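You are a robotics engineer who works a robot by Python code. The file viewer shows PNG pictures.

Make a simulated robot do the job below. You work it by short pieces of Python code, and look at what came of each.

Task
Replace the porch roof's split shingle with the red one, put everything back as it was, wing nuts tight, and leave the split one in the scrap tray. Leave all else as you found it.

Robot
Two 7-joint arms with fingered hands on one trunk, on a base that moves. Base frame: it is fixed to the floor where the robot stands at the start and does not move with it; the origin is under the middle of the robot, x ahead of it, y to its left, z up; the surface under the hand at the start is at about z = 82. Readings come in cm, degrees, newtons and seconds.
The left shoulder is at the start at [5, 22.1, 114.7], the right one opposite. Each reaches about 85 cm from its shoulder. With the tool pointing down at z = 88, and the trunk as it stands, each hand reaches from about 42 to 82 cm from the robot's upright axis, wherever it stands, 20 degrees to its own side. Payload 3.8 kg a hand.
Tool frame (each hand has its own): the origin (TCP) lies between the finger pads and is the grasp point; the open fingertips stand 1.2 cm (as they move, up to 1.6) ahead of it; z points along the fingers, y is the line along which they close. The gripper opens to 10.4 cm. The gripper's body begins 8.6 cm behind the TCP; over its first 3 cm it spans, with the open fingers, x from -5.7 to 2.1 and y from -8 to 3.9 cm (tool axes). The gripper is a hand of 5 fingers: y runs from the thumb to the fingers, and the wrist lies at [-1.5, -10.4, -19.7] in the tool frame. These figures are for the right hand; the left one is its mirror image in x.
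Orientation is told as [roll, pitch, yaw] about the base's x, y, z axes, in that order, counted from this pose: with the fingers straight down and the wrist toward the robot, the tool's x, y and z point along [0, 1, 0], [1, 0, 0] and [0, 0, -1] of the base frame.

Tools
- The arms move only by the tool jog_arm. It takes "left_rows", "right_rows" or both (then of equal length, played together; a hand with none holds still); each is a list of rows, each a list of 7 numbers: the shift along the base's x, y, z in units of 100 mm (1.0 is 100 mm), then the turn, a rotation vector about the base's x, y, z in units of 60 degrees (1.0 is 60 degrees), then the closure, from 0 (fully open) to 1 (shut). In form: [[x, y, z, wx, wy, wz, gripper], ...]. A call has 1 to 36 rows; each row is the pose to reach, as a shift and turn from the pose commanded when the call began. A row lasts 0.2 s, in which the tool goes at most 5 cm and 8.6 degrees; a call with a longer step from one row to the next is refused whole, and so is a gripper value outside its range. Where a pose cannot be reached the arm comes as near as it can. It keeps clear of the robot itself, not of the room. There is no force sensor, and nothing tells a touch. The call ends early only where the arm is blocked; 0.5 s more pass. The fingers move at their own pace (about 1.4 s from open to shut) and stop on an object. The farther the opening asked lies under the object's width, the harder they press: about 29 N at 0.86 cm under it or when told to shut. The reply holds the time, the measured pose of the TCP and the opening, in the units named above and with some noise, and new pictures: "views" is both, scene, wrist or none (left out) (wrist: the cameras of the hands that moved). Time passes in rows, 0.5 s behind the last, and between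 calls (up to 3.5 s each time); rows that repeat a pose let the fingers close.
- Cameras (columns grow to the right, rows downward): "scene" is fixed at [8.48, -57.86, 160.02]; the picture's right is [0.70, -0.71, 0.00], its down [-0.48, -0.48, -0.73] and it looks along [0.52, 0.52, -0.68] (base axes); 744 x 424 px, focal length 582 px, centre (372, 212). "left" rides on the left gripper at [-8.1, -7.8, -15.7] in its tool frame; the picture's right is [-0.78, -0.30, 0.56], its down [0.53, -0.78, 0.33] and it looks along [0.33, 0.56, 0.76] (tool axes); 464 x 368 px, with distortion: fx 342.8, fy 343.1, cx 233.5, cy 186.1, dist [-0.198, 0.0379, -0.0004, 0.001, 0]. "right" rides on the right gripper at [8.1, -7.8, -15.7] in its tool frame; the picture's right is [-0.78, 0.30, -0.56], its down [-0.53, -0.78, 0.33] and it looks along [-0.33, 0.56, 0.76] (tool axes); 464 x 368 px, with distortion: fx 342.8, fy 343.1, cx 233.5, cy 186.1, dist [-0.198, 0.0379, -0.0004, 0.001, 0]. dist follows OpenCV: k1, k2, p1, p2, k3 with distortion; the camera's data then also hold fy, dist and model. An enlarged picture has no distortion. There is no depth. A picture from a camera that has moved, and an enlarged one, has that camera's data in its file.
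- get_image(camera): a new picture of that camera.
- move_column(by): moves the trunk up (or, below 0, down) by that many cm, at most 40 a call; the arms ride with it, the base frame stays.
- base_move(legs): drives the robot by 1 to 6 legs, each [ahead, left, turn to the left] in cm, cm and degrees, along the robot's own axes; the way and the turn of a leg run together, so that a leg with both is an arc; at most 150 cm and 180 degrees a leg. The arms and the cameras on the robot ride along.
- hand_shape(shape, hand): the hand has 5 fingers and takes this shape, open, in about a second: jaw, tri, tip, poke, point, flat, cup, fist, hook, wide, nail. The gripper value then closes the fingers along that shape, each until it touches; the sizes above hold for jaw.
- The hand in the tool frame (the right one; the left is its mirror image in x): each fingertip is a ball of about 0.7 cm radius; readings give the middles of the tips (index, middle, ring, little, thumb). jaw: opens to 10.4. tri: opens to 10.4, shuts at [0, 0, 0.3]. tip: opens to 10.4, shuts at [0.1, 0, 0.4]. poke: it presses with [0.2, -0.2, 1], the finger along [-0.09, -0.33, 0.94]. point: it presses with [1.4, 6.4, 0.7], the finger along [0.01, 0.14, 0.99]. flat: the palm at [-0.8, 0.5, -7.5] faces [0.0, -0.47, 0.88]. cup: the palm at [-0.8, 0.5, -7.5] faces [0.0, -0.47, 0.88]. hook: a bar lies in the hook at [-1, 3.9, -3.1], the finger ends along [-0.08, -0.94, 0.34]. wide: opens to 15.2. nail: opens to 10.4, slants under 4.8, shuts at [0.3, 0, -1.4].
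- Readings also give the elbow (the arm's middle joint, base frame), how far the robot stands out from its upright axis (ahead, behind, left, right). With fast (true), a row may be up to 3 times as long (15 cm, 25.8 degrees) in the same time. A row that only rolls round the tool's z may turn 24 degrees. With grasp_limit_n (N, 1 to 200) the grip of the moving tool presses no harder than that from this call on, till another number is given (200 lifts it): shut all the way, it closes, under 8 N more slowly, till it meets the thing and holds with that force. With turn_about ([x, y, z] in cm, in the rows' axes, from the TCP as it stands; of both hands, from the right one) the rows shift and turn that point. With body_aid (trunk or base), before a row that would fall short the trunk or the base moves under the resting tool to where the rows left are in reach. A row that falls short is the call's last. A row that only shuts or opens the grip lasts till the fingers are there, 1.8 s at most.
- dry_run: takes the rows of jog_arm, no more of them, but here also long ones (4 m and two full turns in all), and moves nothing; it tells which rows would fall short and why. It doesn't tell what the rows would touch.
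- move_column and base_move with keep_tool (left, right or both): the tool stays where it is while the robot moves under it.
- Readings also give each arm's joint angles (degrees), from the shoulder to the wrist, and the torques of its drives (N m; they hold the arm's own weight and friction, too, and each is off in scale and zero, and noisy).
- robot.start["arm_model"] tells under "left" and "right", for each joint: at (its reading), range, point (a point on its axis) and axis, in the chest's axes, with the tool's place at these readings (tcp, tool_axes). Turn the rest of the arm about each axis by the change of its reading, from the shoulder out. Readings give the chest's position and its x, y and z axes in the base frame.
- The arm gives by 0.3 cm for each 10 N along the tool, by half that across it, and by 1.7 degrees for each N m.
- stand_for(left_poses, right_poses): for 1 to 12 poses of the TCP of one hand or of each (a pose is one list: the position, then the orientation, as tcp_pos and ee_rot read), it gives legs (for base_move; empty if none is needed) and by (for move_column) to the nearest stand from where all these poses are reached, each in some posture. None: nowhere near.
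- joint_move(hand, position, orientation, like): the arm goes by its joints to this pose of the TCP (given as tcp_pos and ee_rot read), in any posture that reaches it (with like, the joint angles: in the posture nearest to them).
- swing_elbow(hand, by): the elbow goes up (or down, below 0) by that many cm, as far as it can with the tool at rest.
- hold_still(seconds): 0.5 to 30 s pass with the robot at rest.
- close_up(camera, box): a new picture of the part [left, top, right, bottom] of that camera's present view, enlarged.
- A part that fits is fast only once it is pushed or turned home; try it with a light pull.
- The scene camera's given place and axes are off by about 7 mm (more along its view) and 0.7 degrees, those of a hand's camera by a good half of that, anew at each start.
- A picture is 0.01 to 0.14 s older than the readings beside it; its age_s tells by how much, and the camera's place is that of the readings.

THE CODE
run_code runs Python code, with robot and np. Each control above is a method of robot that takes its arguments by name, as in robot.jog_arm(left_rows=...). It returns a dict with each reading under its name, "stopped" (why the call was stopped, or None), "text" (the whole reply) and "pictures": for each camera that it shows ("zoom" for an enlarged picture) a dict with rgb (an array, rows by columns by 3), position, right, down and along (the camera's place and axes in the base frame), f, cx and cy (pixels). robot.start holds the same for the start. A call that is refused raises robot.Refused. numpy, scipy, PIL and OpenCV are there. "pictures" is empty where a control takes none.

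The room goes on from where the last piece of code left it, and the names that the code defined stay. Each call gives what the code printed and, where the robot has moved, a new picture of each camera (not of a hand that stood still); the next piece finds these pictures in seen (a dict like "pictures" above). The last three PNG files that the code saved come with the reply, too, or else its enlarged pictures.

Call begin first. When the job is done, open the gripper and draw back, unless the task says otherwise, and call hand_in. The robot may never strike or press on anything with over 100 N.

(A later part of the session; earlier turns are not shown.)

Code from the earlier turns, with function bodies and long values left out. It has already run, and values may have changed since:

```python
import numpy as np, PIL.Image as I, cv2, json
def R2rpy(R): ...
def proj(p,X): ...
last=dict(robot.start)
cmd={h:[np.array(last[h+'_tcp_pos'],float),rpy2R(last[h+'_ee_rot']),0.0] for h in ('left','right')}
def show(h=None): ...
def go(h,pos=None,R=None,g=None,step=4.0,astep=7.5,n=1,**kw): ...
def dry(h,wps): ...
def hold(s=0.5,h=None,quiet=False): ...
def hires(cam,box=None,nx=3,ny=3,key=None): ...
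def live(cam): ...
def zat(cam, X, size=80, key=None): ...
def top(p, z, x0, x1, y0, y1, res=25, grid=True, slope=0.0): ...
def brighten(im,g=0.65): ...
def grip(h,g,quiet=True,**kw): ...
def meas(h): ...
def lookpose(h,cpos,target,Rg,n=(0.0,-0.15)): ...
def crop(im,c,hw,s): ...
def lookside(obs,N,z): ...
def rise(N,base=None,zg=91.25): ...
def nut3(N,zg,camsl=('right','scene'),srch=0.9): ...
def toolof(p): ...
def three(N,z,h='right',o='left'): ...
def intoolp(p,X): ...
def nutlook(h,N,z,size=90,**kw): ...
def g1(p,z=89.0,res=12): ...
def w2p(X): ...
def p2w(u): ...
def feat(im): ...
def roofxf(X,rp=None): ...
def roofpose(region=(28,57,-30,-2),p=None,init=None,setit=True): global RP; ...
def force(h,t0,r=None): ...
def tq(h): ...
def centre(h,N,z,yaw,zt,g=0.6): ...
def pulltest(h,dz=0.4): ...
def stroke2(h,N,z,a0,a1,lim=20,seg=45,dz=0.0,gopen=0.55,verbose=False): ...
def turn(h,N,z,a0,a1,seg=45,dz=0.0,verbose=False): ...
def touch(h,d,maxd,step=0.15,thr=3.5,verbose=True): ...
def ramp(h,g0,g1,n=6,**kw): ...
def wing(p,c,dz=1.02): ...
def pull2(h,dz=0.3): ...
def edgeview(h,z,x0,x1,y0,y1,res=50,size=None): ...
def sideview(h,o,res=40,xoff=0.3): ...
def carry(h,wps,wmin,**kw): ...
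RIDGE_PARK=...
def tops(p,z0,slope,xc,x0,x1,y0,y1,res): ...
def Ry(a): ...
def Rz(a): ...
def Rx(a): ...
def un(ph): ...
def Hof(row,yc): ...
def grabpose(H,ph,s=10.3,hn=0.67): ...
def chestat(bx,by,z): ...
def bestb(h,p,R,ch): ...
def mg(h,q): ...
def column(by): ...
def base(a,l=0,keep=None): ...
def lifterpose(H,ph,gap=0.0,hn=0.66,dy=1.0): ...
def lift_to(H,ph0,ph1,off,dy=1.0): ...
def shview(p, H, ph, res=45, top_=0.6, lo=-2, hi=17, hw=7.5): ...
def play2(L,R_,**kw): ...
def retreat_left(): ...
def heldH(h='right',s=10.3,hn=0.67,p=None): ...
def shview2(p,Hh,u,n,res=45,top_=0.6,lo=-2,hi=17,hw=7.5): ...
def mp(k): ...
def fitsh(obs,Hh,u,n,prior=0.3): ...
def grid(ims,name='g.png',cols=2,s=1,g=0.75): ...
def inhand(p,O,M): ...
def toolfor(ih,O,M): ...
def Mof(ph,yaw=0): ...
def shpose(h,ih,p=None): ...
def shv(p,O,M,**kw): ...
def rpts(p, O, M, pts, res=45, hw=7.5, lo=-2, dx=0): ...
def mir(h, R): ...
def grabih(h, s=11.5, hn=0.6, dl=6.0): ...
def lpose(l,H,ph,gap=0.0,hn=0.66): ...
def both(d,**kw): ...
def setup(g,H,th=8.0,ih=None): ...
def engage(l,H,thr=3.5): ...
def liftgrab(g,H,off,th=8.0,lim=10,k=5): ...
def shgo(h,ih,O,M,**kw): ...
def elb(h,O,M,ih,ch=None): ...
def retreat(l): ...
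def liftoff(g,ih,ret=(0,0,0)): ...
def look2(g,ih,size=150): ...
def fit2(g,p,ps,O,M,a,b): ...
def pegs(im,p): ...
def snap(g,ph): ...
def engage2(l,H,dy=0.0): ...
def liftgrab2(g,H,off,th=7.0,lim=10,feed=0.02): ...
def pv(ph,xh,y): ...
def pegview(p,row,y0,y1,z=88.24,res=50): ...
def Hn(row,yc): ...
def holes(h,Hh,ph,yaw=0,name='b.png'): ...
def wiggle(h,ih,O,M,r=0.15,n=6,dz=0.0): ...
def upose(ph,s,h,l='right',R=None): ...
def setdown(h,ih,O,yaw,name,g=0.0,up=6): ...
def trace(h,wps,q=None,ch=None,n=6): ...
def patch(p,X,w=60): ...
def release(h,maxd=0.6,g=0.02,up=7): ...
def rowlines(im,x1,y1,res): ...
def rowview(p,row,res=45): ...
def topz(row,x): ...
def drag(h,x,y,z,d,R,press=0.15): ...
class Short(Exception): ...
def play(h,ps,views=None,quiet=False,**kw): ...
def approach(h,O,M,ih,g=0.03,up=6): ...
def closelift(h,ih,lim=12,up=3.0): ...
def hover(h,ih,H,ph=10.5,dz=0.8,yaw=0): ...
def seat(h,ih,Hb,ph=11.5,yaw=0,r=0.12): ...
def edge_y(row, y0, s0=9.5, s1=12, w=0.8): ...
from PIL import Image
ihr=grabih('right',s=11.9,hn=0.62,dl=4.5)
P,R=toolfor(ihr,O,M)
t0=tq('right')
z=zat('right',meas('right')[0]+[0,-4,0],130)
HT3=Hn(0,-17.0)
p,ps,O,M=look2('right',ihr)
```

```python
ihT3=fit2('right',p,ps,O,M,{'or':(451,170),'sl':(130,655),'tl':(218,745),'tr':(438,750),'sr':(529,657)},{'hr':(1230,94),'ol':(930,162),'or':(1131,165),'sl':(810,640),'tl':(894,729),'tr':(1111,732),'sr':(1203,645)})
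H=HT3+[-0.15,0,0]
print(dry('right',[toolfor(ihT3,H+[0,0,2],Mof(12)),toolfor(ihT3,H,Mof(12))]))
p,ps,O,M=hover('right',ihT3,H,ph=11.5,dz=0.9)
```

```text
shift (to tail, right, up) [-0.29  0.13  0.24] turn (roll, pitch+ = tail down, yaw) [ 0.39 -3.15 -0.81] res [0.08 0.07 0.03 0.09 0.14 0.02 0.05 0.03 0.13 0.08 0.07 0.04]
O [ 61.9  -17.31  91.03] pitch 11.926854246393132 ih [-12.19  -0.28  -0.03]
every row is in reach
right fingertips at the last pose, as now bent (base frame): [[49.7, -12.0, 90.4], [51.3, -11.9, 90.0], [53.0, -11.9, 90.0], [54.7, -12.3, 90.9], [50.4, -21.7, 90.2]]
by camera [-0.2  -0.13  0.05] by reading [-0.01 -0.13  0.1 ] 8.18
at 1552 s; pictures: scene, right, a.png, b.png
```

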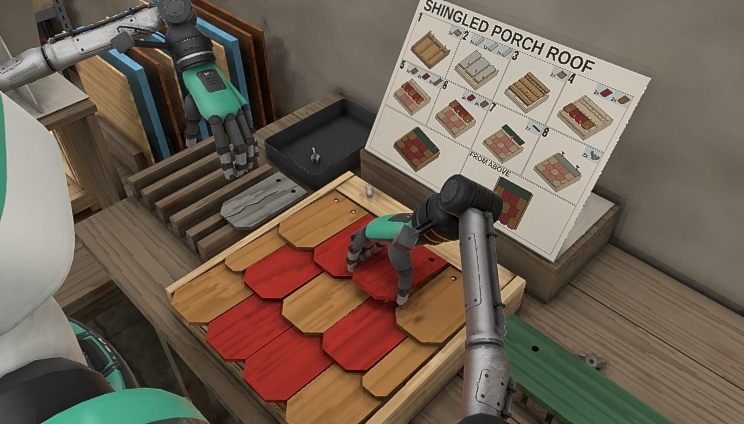

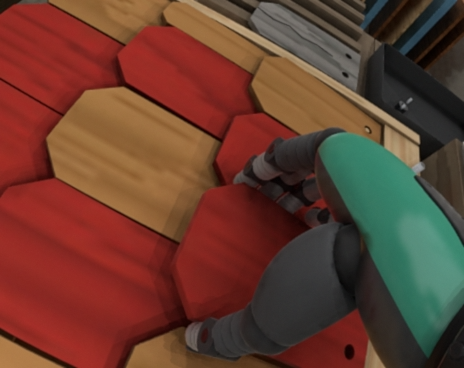

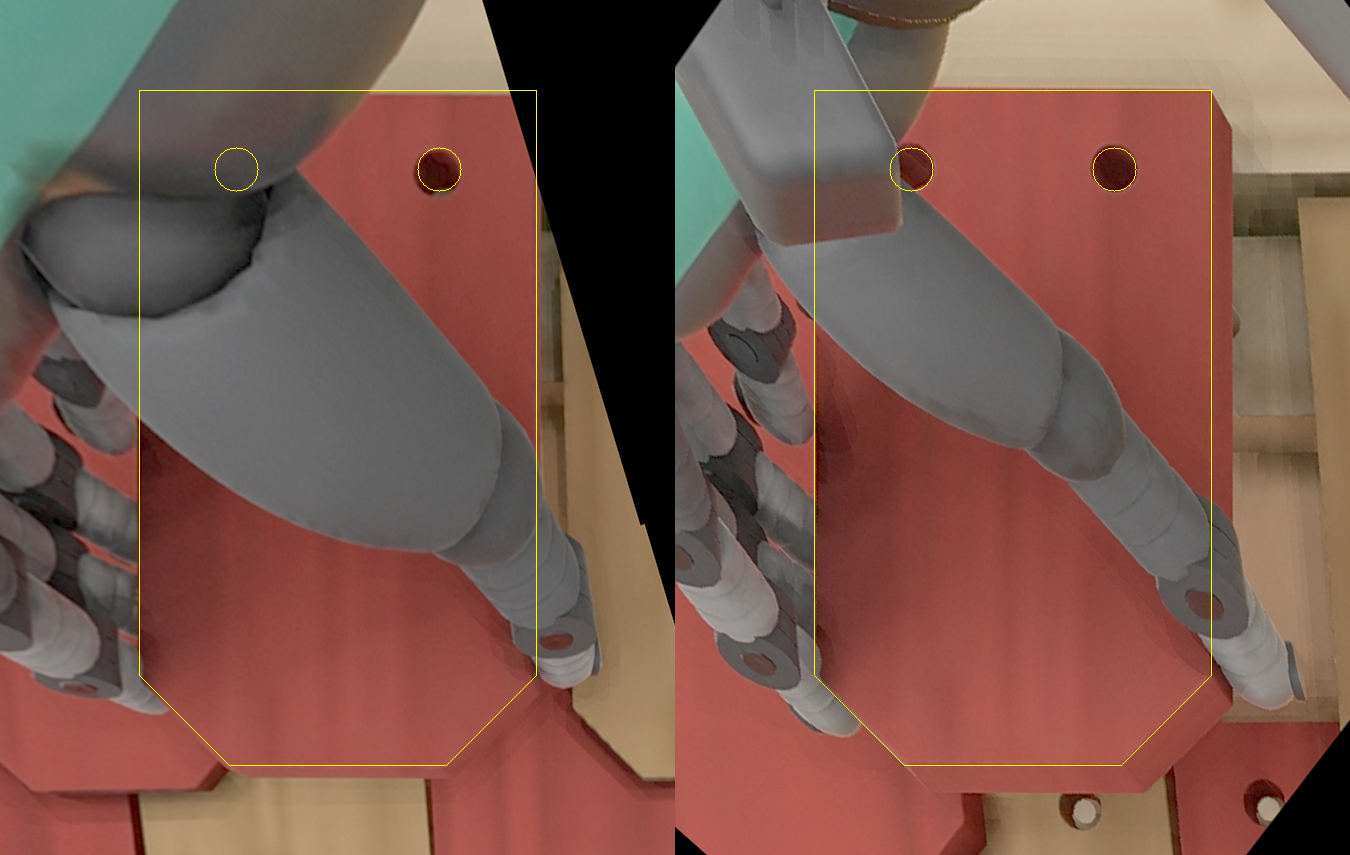

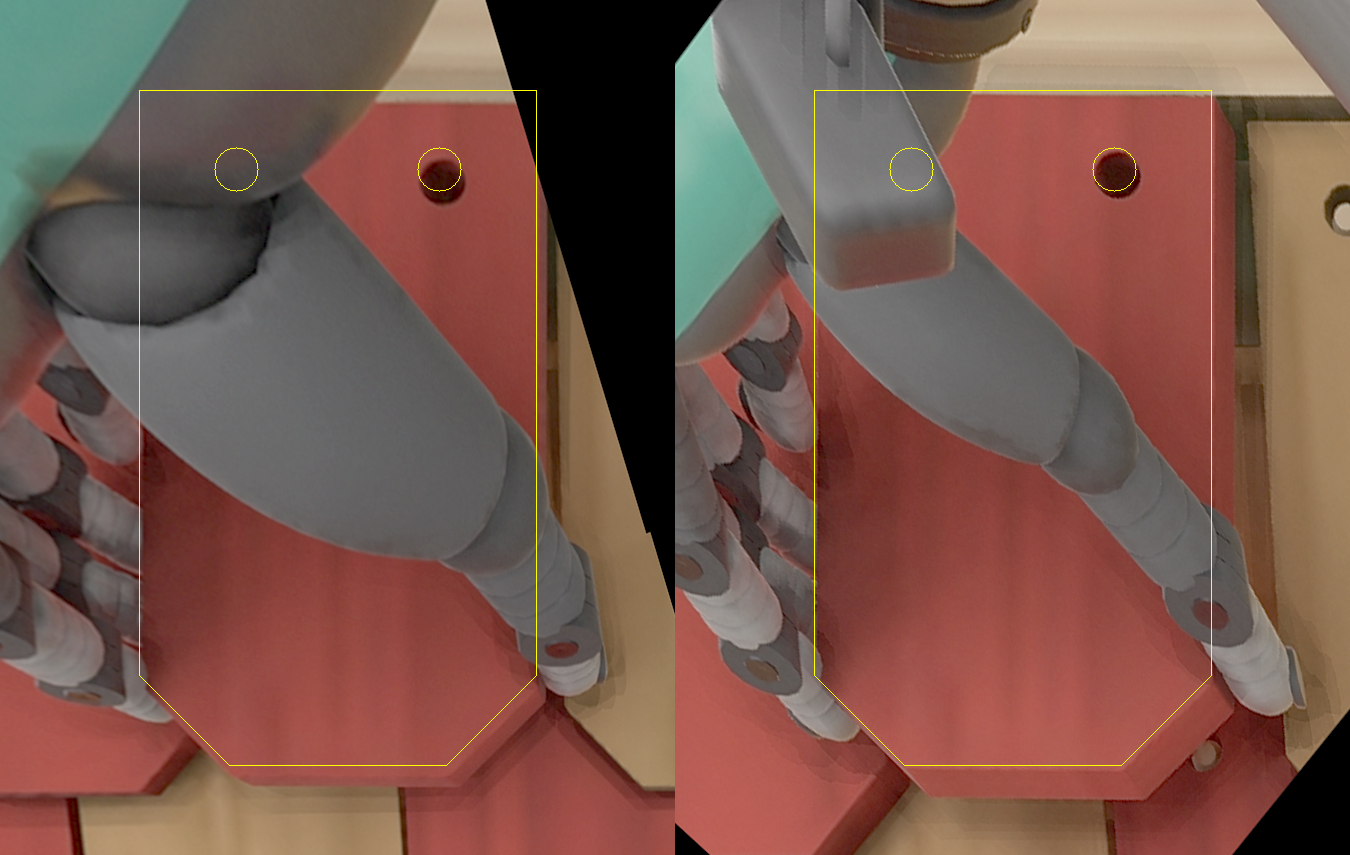

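```python
seat('right',ihT3,HT3+[0.02,0.05,0],ph=12.3,r=0.1)
hold(0.5,quiet=True)
p,ps=holes('right',HT3,12.6)
```

```text
0.75 [-0.23  0.87 -0.67]
0.45 [0.08 0.64 0.35]
0.2 [ 0.12  1.35 -1.28]
0.0 [-0.73 -0.39 -1.11]
-0.22 [-0.3  -0.06 -0.89]
[-1.19 -0.6  -3.8 ] 8.68
at 1558 s; pictures: scene, right, b.png
```

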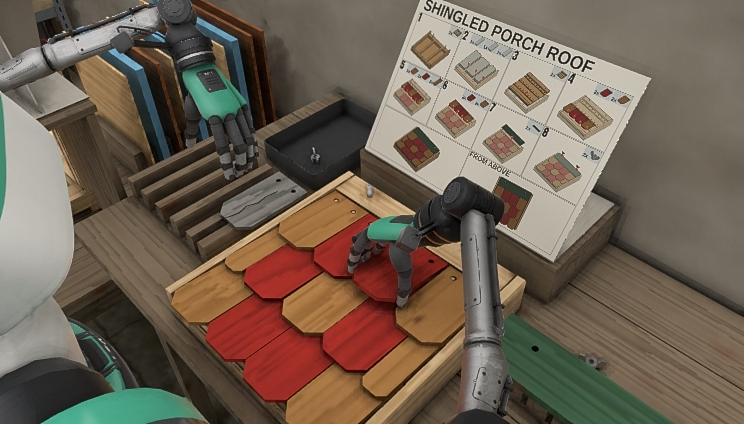

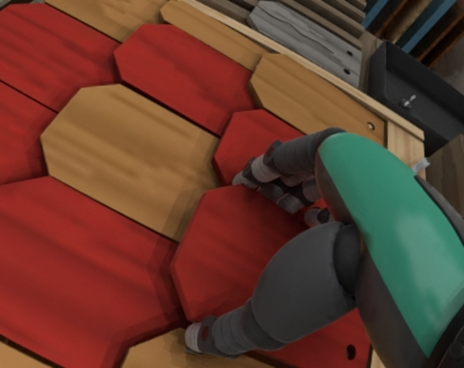

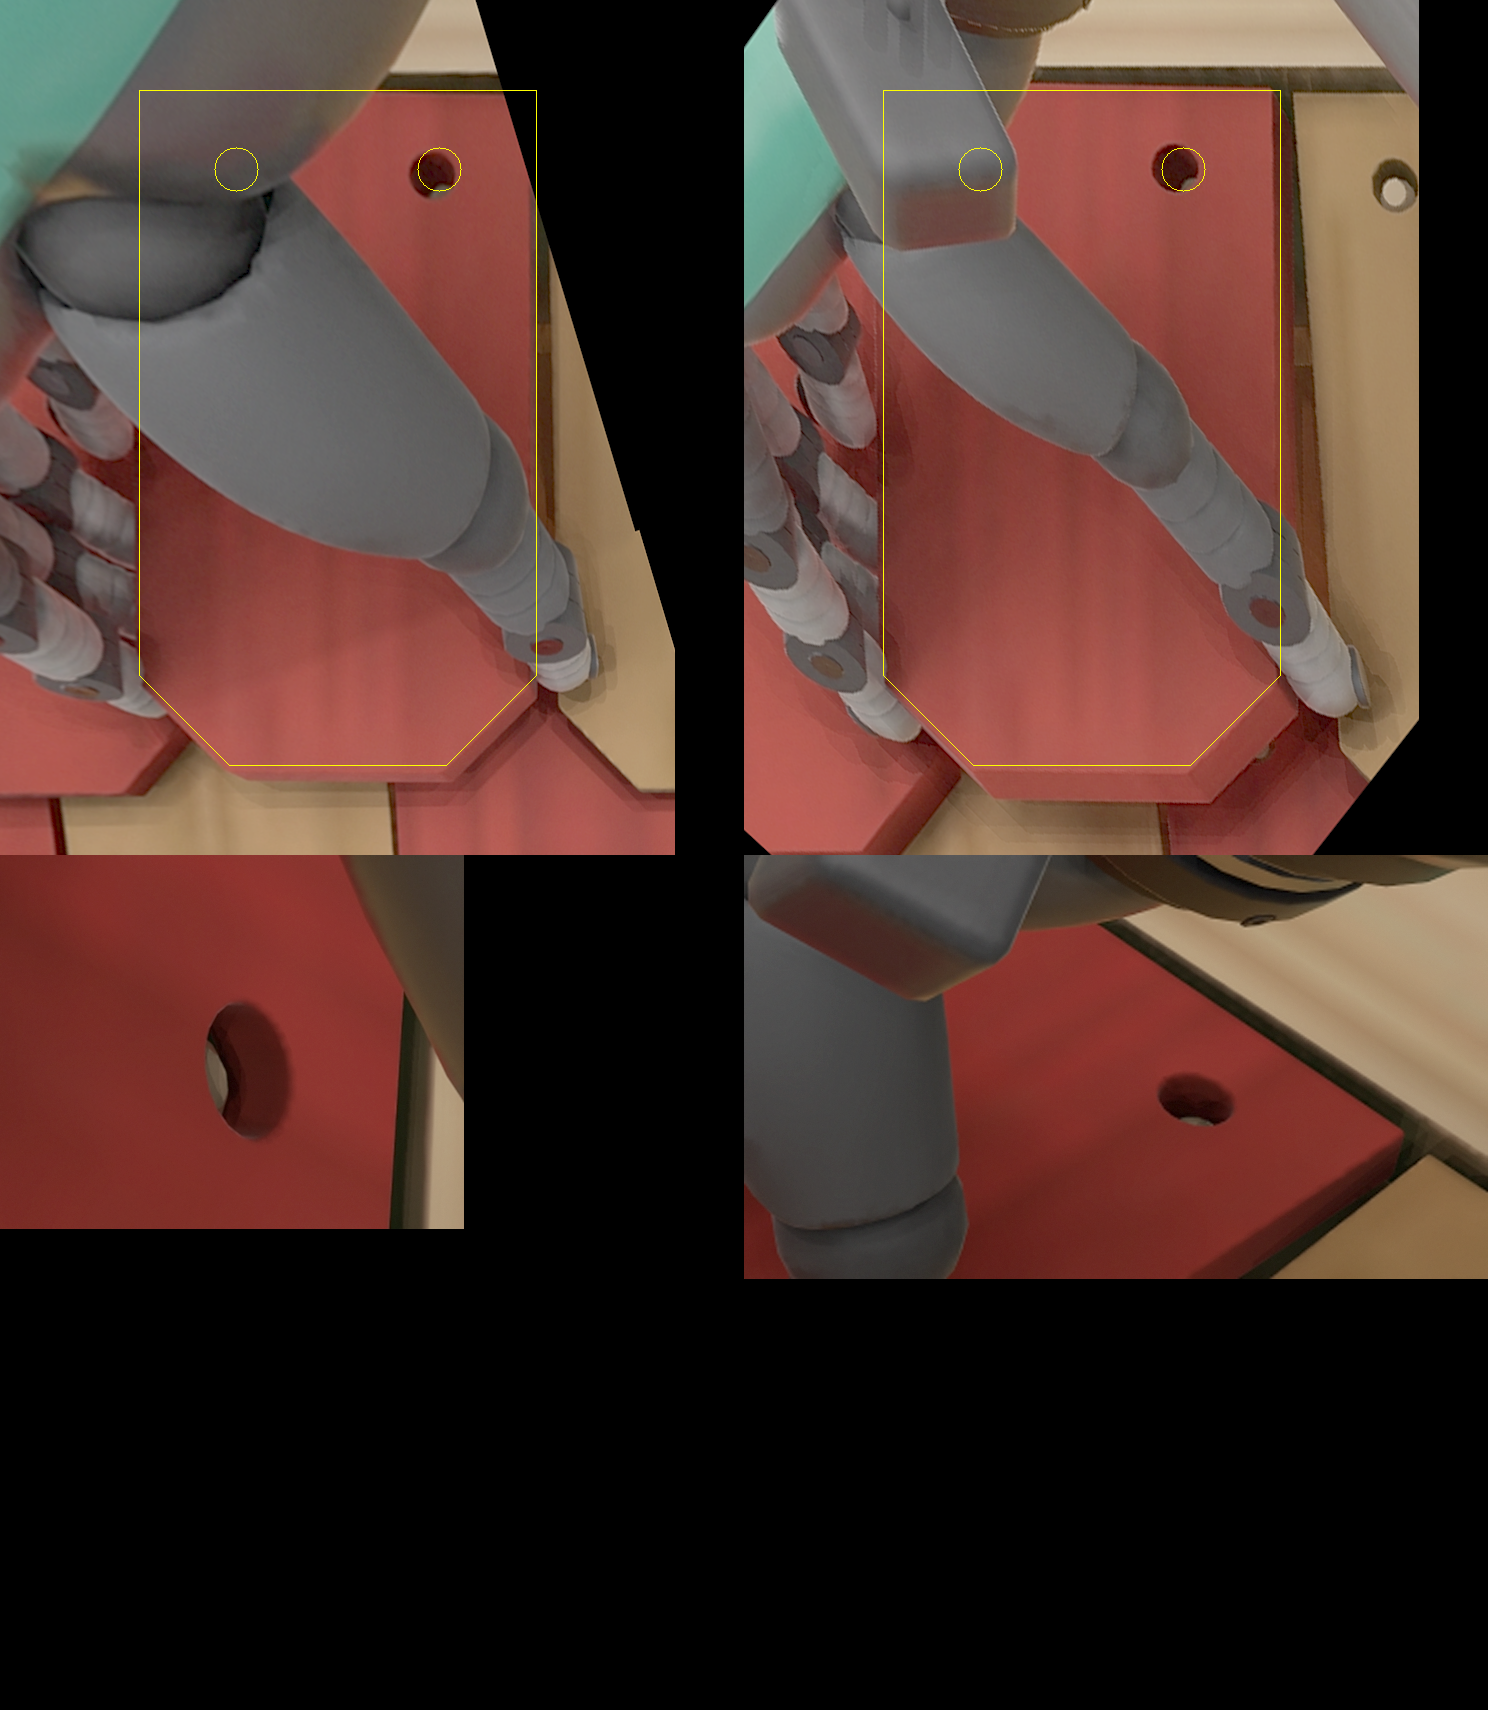

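```python
p=live('left'); print(p['position'],proj(p,[60.7,-14.75,88.7]))
z=zat('left',[60.7,-14.75,88.7],90); grid([brighten(z['rgb'],0.7),p['rgb']],'a.png')
```

```text
[ 39.23  21.37 119.84] [[113.36 153.03]]
at 1558 s; pictures: a.png
```

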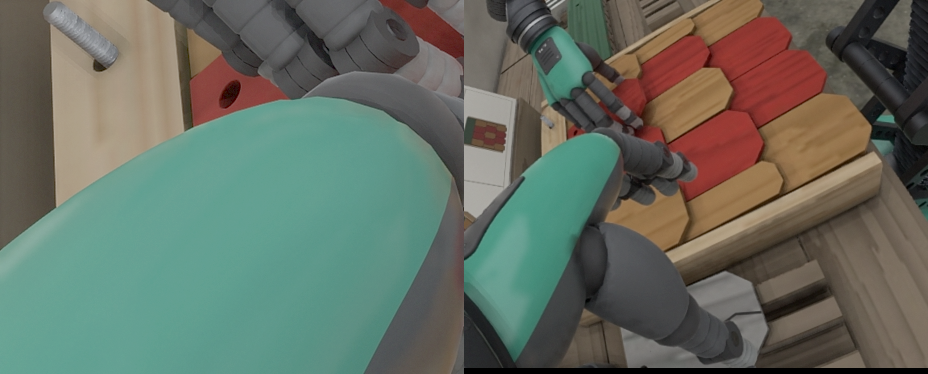

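```python
Pl,Rl=lookpose('left',np.array([48,14,119.]),[60.7,-14.75,88.7],cmd['left'][1],n=(-0.3,-0.33)); print(Pl,R2rpy(Rl),dry('left',[(Pl,Rl)]))
L0=(cmd['left'][0].copy(),cmd['left'][1].copy())
```

```text
[ 52.33  11.01 100.31] [-13.82  13.6  -86.  ] every row is in reach
left fingertips at the last pose, as now bent (base frame): [[52.0, 5.5, 99.0], [53.6, 5.7, 98.5], [55.4, 5.7, 98.5], [57.3, 5.7, 100.0], [51.8, 16.8, 101.7]]
at 1558 s; pictures: scene
```

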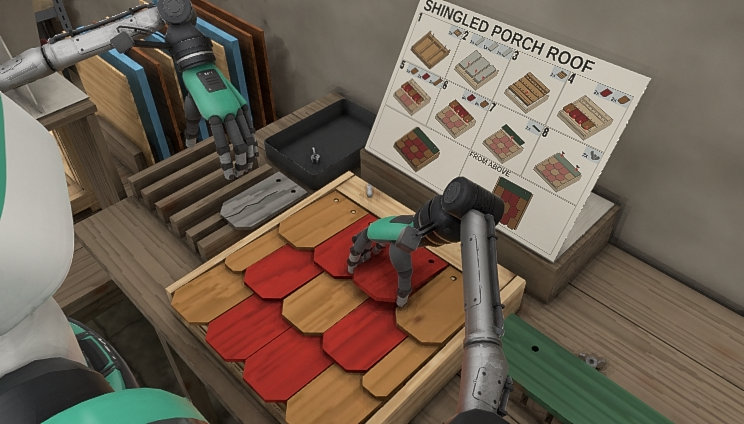

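```python
go('left',Pl,Rl,quiet=True,step=3); hold(0.5,quiet=True)
z=zat('left',[60.7,-14.2,88.7],78); z2=zat('scene',[61,-17,88.7],80); grid([brighten(z['rgb'],0.7),z2['rgb']],'a.png'); print(last['right_grip_width'],meas('right')[0]-cmd['right'][0])
```

```text
8.57 [0.01 0.11 0.13]
at 1560 s; pictures: scene, left, a.png
```

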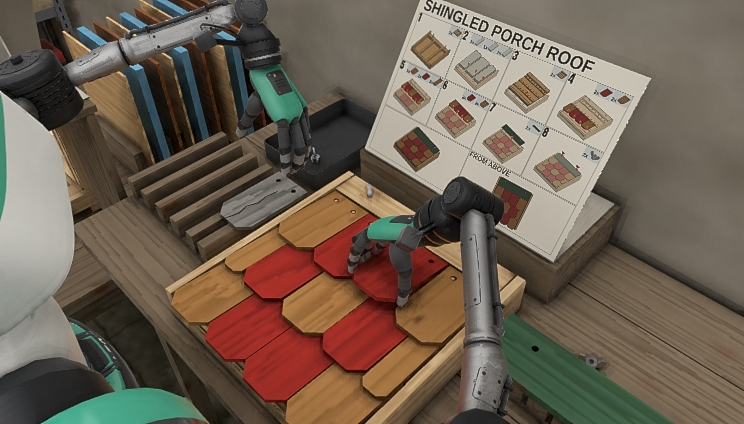

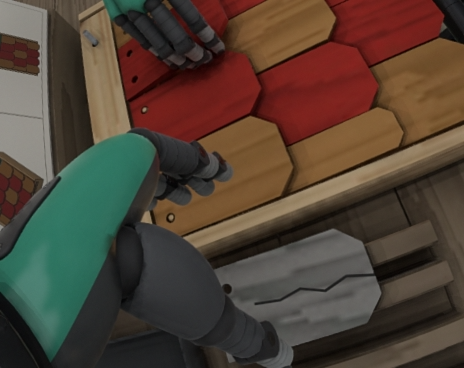

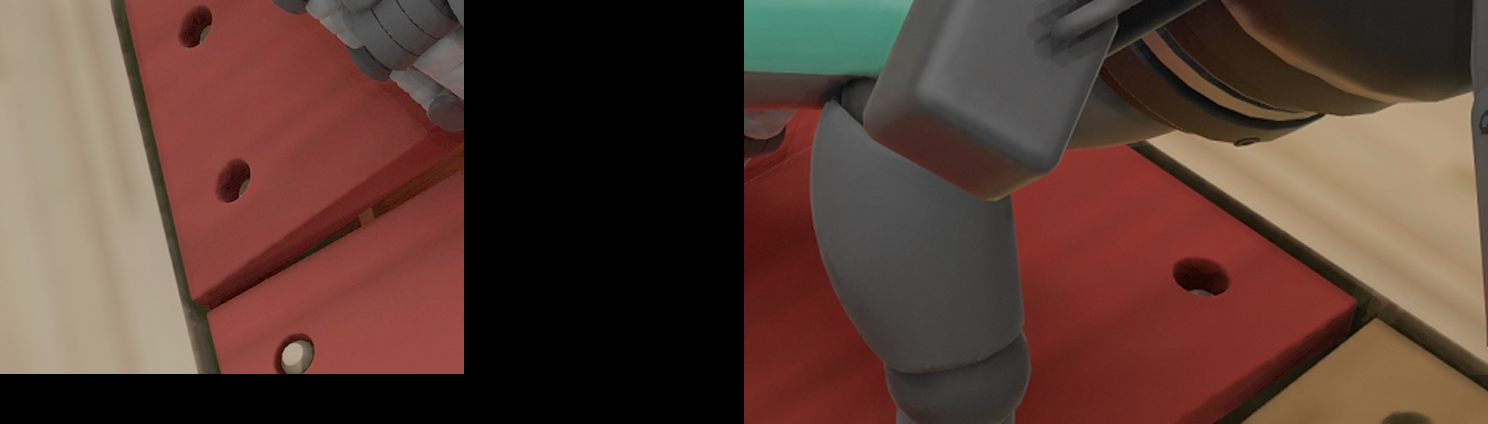

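```python
go('right',cmd['right'][0]+[0,-0.08,0.08],quiet=True)
grip('right',0.02); hold(0.5,quiet=True)
go('right',cmd['right'][0]+[0,0,7],step=1.5,quiet=True)
go('right',[50,-48,101],quiet=True); hold(0.7,quiet=True)
p=hires('scene',box=[200,150,560,400],nx=2,ny=2)
Image.fromarray(rowview(p,0)).save('a.png')
z=hires('left',box=[80,0,400,260],nx=2,ny=2); Image.fromarray(rowview(z,0)).save('b.png')
```

```text
at 1567 s; pictures: scene, right, a.png, b.png
```

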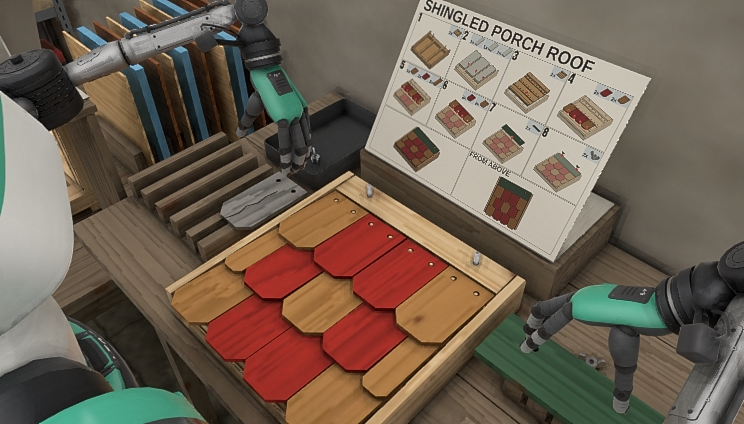

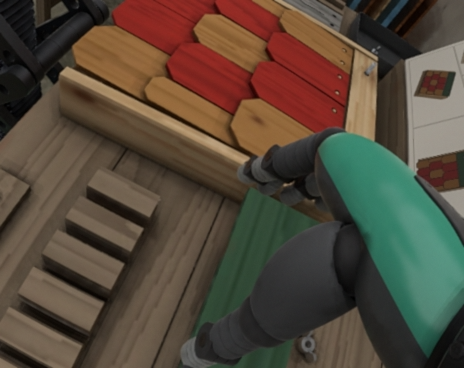

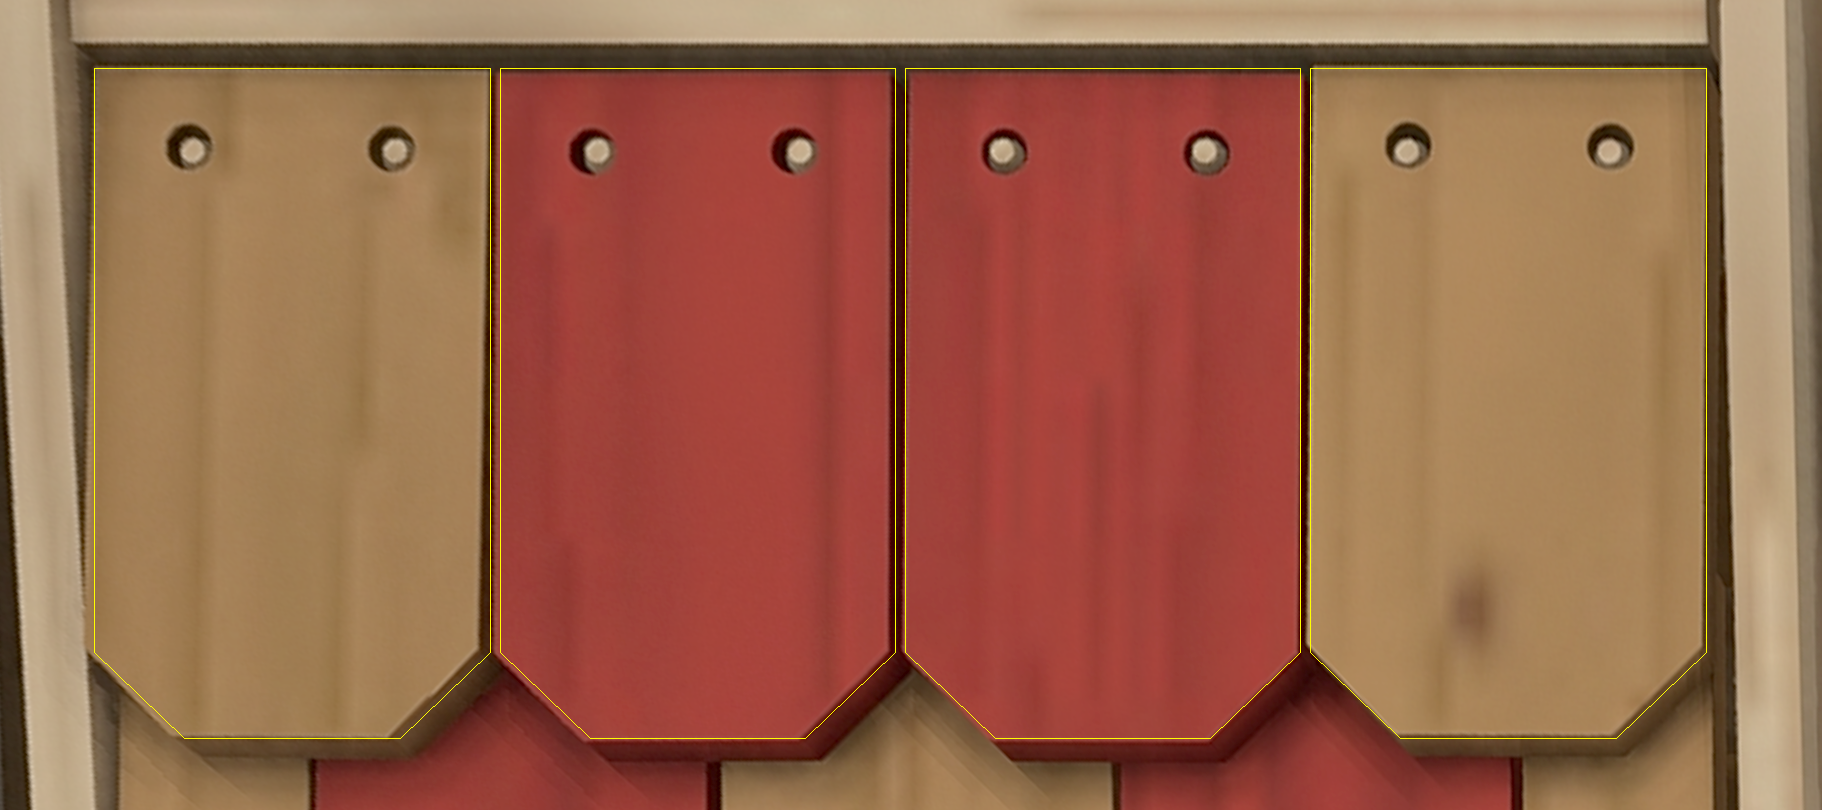

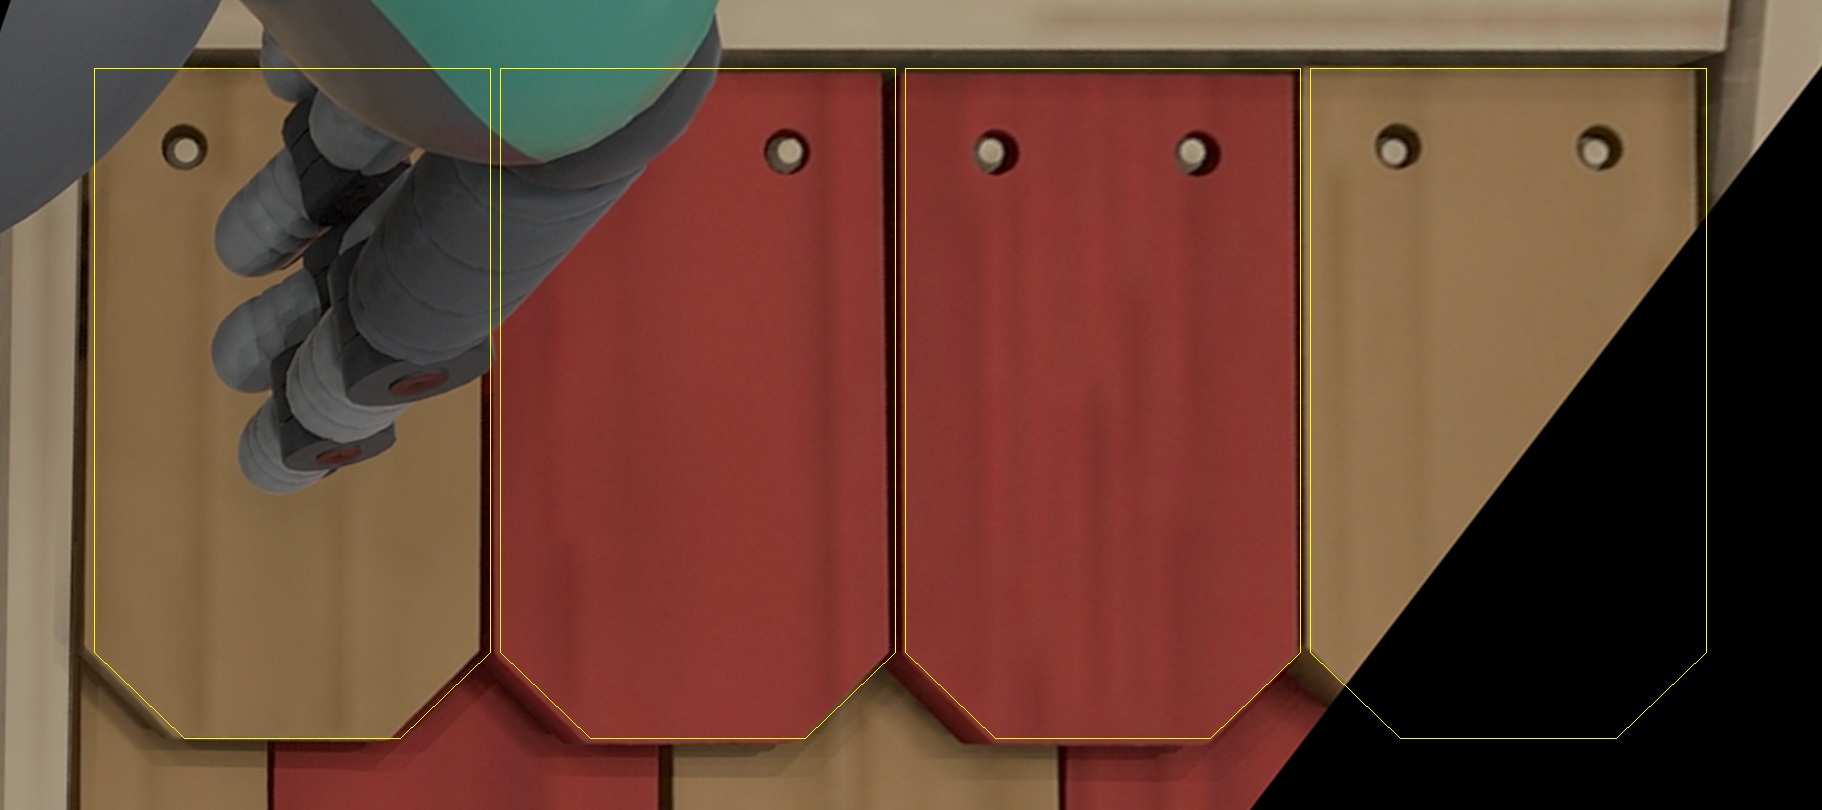

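```python
print(RIDGE_PARK)
print(dry('right',[([56.6,-52.3,96],[0,0,-1]),([56.6,-52.3,87.5],[0,0,-1])]))
print(dry('right',[([60,-30,96],[0,0,-1]),([64.06,-12.5,94],[0,0,0]),([64.06,-12.5,89.8],[0,0,0])]))
```

```text
[ 56.6  -52.3   87.42]
every row is in reach
right fingertips at the last pose, as now bent (base frame): [[62.2, -51.7, 87.2], [62.4, -53.4, 87.2], [62.3, -55.1, 87.6], [62.1, -56.6, 89.5], [50.7, -52.1, 87.3]]
every row is in reach
right fingertips at the last pose, as now bent (base frame): [[69.7, -11.8, 89.5], [69.9, -13.5, 89.5], [69.9, -15.2, 89.9], [69.7, -16.7, 91.8], [58.2, -12.4, 89.6]]
at 1567 s; pictures: scene
```

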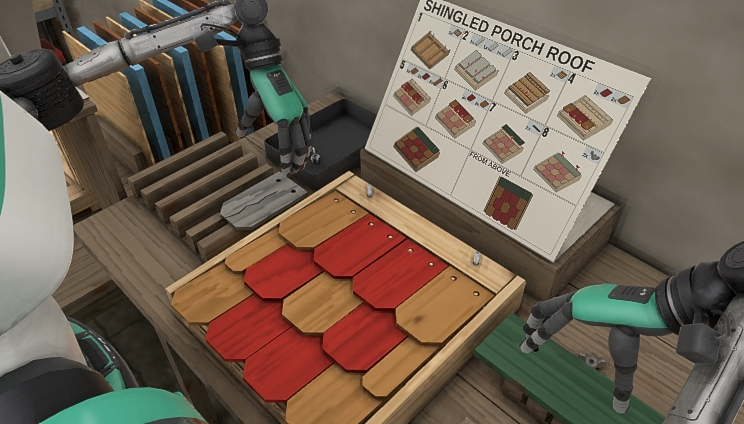

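```python
go('left',[46,14,103],L0[1],quiet=True)
go('right',[54,-52.3,100],[0,0,-1],g=0.0,quiet=True); hold(0.7,quiet=True)
pr=hires('right',nx=2,ny=2); pscene=hires('scene',box=[440,270,744,424],nx=2,ny=2)
grid([brighten(top(pr,87.9,48,66,-73,-31,res=40),0.7),top(pscene,87.9,48,66,-73,-31,res=40)],'a.png',cols=1); show('right'); print(last['right_elbow'])
```

```text
right pos [53.76, -52.27, 100.27] rot [0.0, -0.3, -1.0] w 10.07 q [65.9, 81.0, -50.3, 106.5, 71.9, -65.9, 26.8] err [-0.24  0.03  0.27] t 1572.1
[12.62, -63.66, 114.07]
at 1572 s; pictures: scene, right, left, a.png
```

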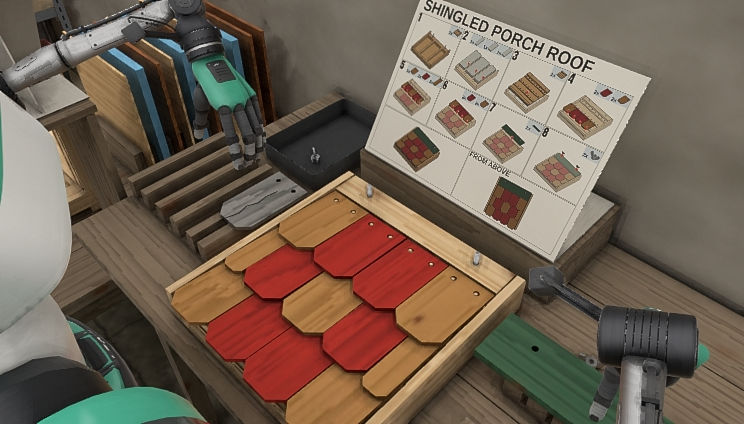

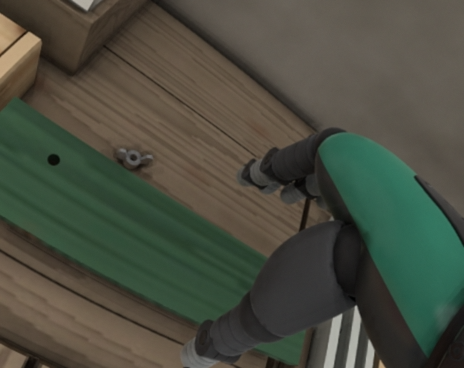

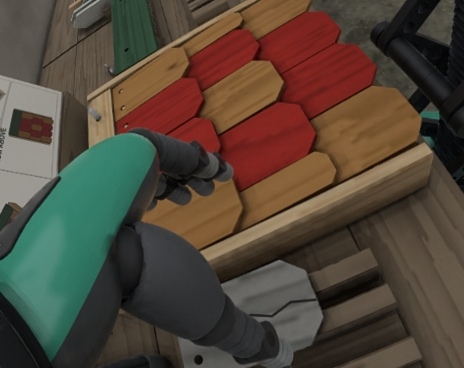

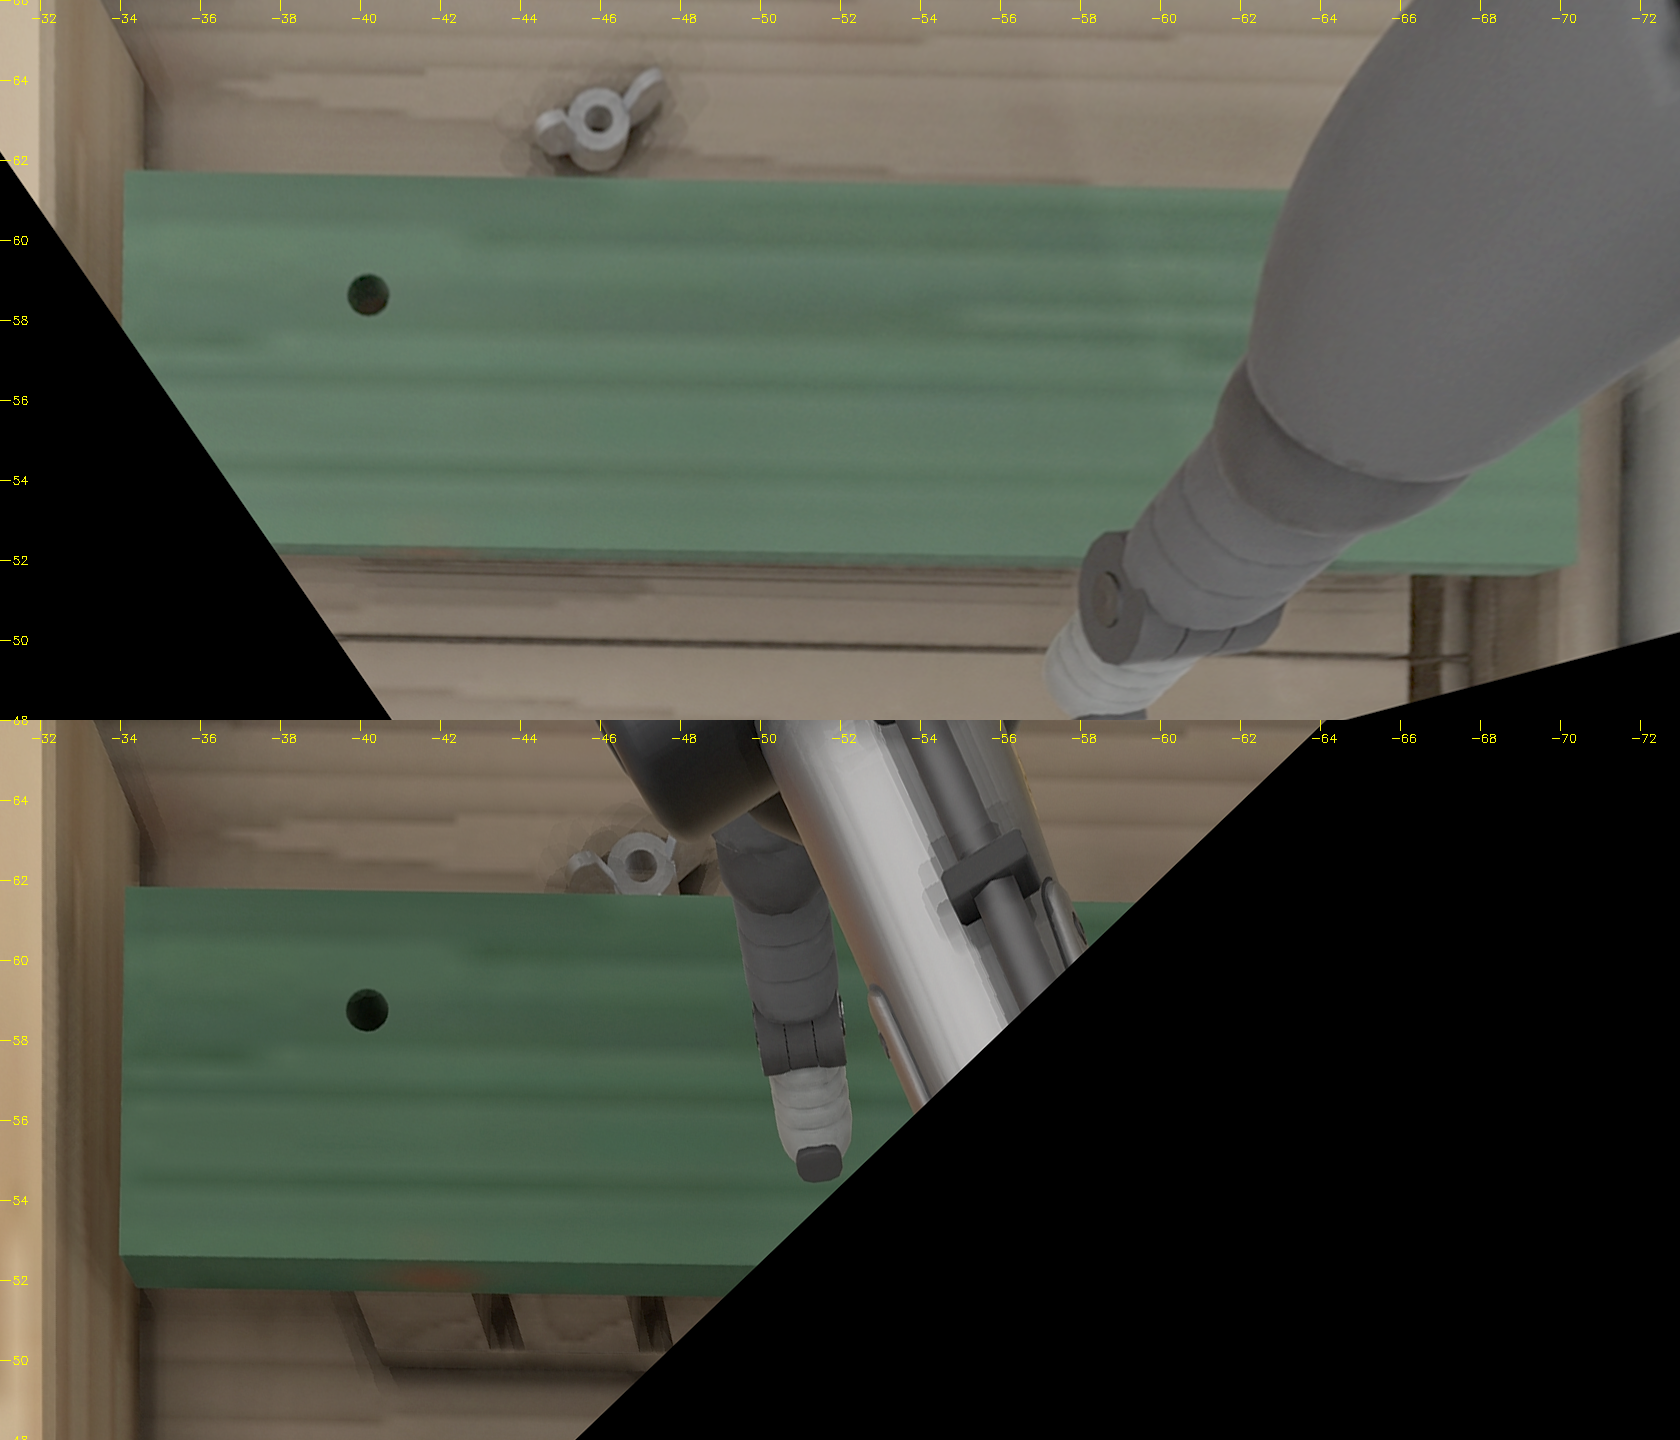

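```python
RC=np.array([56.78,-52.22,88.0])   # centre of the top face
PG=np.array([56.78,-52.0,87.75])
go('right',PG+[0,0,5],[0,0,-1],g=0.0,quiet=True,step=2.5); go('right',PG+[0,0,2],step=1.5,quiet=True); hold(0.5,quiet=True)
e=meas('right')[0]-cmd['right'][0]; print(e,last['right_fingertips']); t0=tq('right')
for dz in (1.3,0.8,0.4,0.0):
    go('right',PG+[-e[0]*0.7,0,dz],step=0.4,quiet=True); F=force('right',t0); print(dz,F,meas('right')[0]-PG)
    if F[2]<-4: break
hold(0.5,quiet=True); pr=hires('right',nx=2,ny=2); print(toolof(pr)[0]-PG,last['right_fingertips'])
grid([brighten(top(pr,88.0,48,66,-66,-36,res=40),0.7),zat('scene',PG,130)['rgb']],'a.png',cols=1)
```

```text
[-0.17  0.32 -0.06] [[0.62, 5.44, 0.42], [-1.11, 5.88, 0.41], [-2.77, 6.04, 0.01], [-4.28, 5.74, -2.0], [0.03, -5.82, 0.21]]
1.3 [ 0.84  0.15 -0.6 ] [-0.09  0.06  1.4 ]
0.8 [ 0.18  0.02 -0.33] [0.06 0.04 0.83]
0.4 [ 0.69  0.19 -0.9 ] [ 0.03 -0.1   0.5 ]
0.0 [ 0.28 -0.15 -1.29] [ 0.08  0.11 -0.1 ]
[ 0.07  0.16 -0.09] [[0.58, 5.9, 0.21], [-1.11, 5.88, 0.41], [-2.77, 6.04, 0.01], [-4.28, 5.74, -2.0], [0.03, -5.82, 0.21]]
at 1578 s; pictures: scene, right, a.png
```

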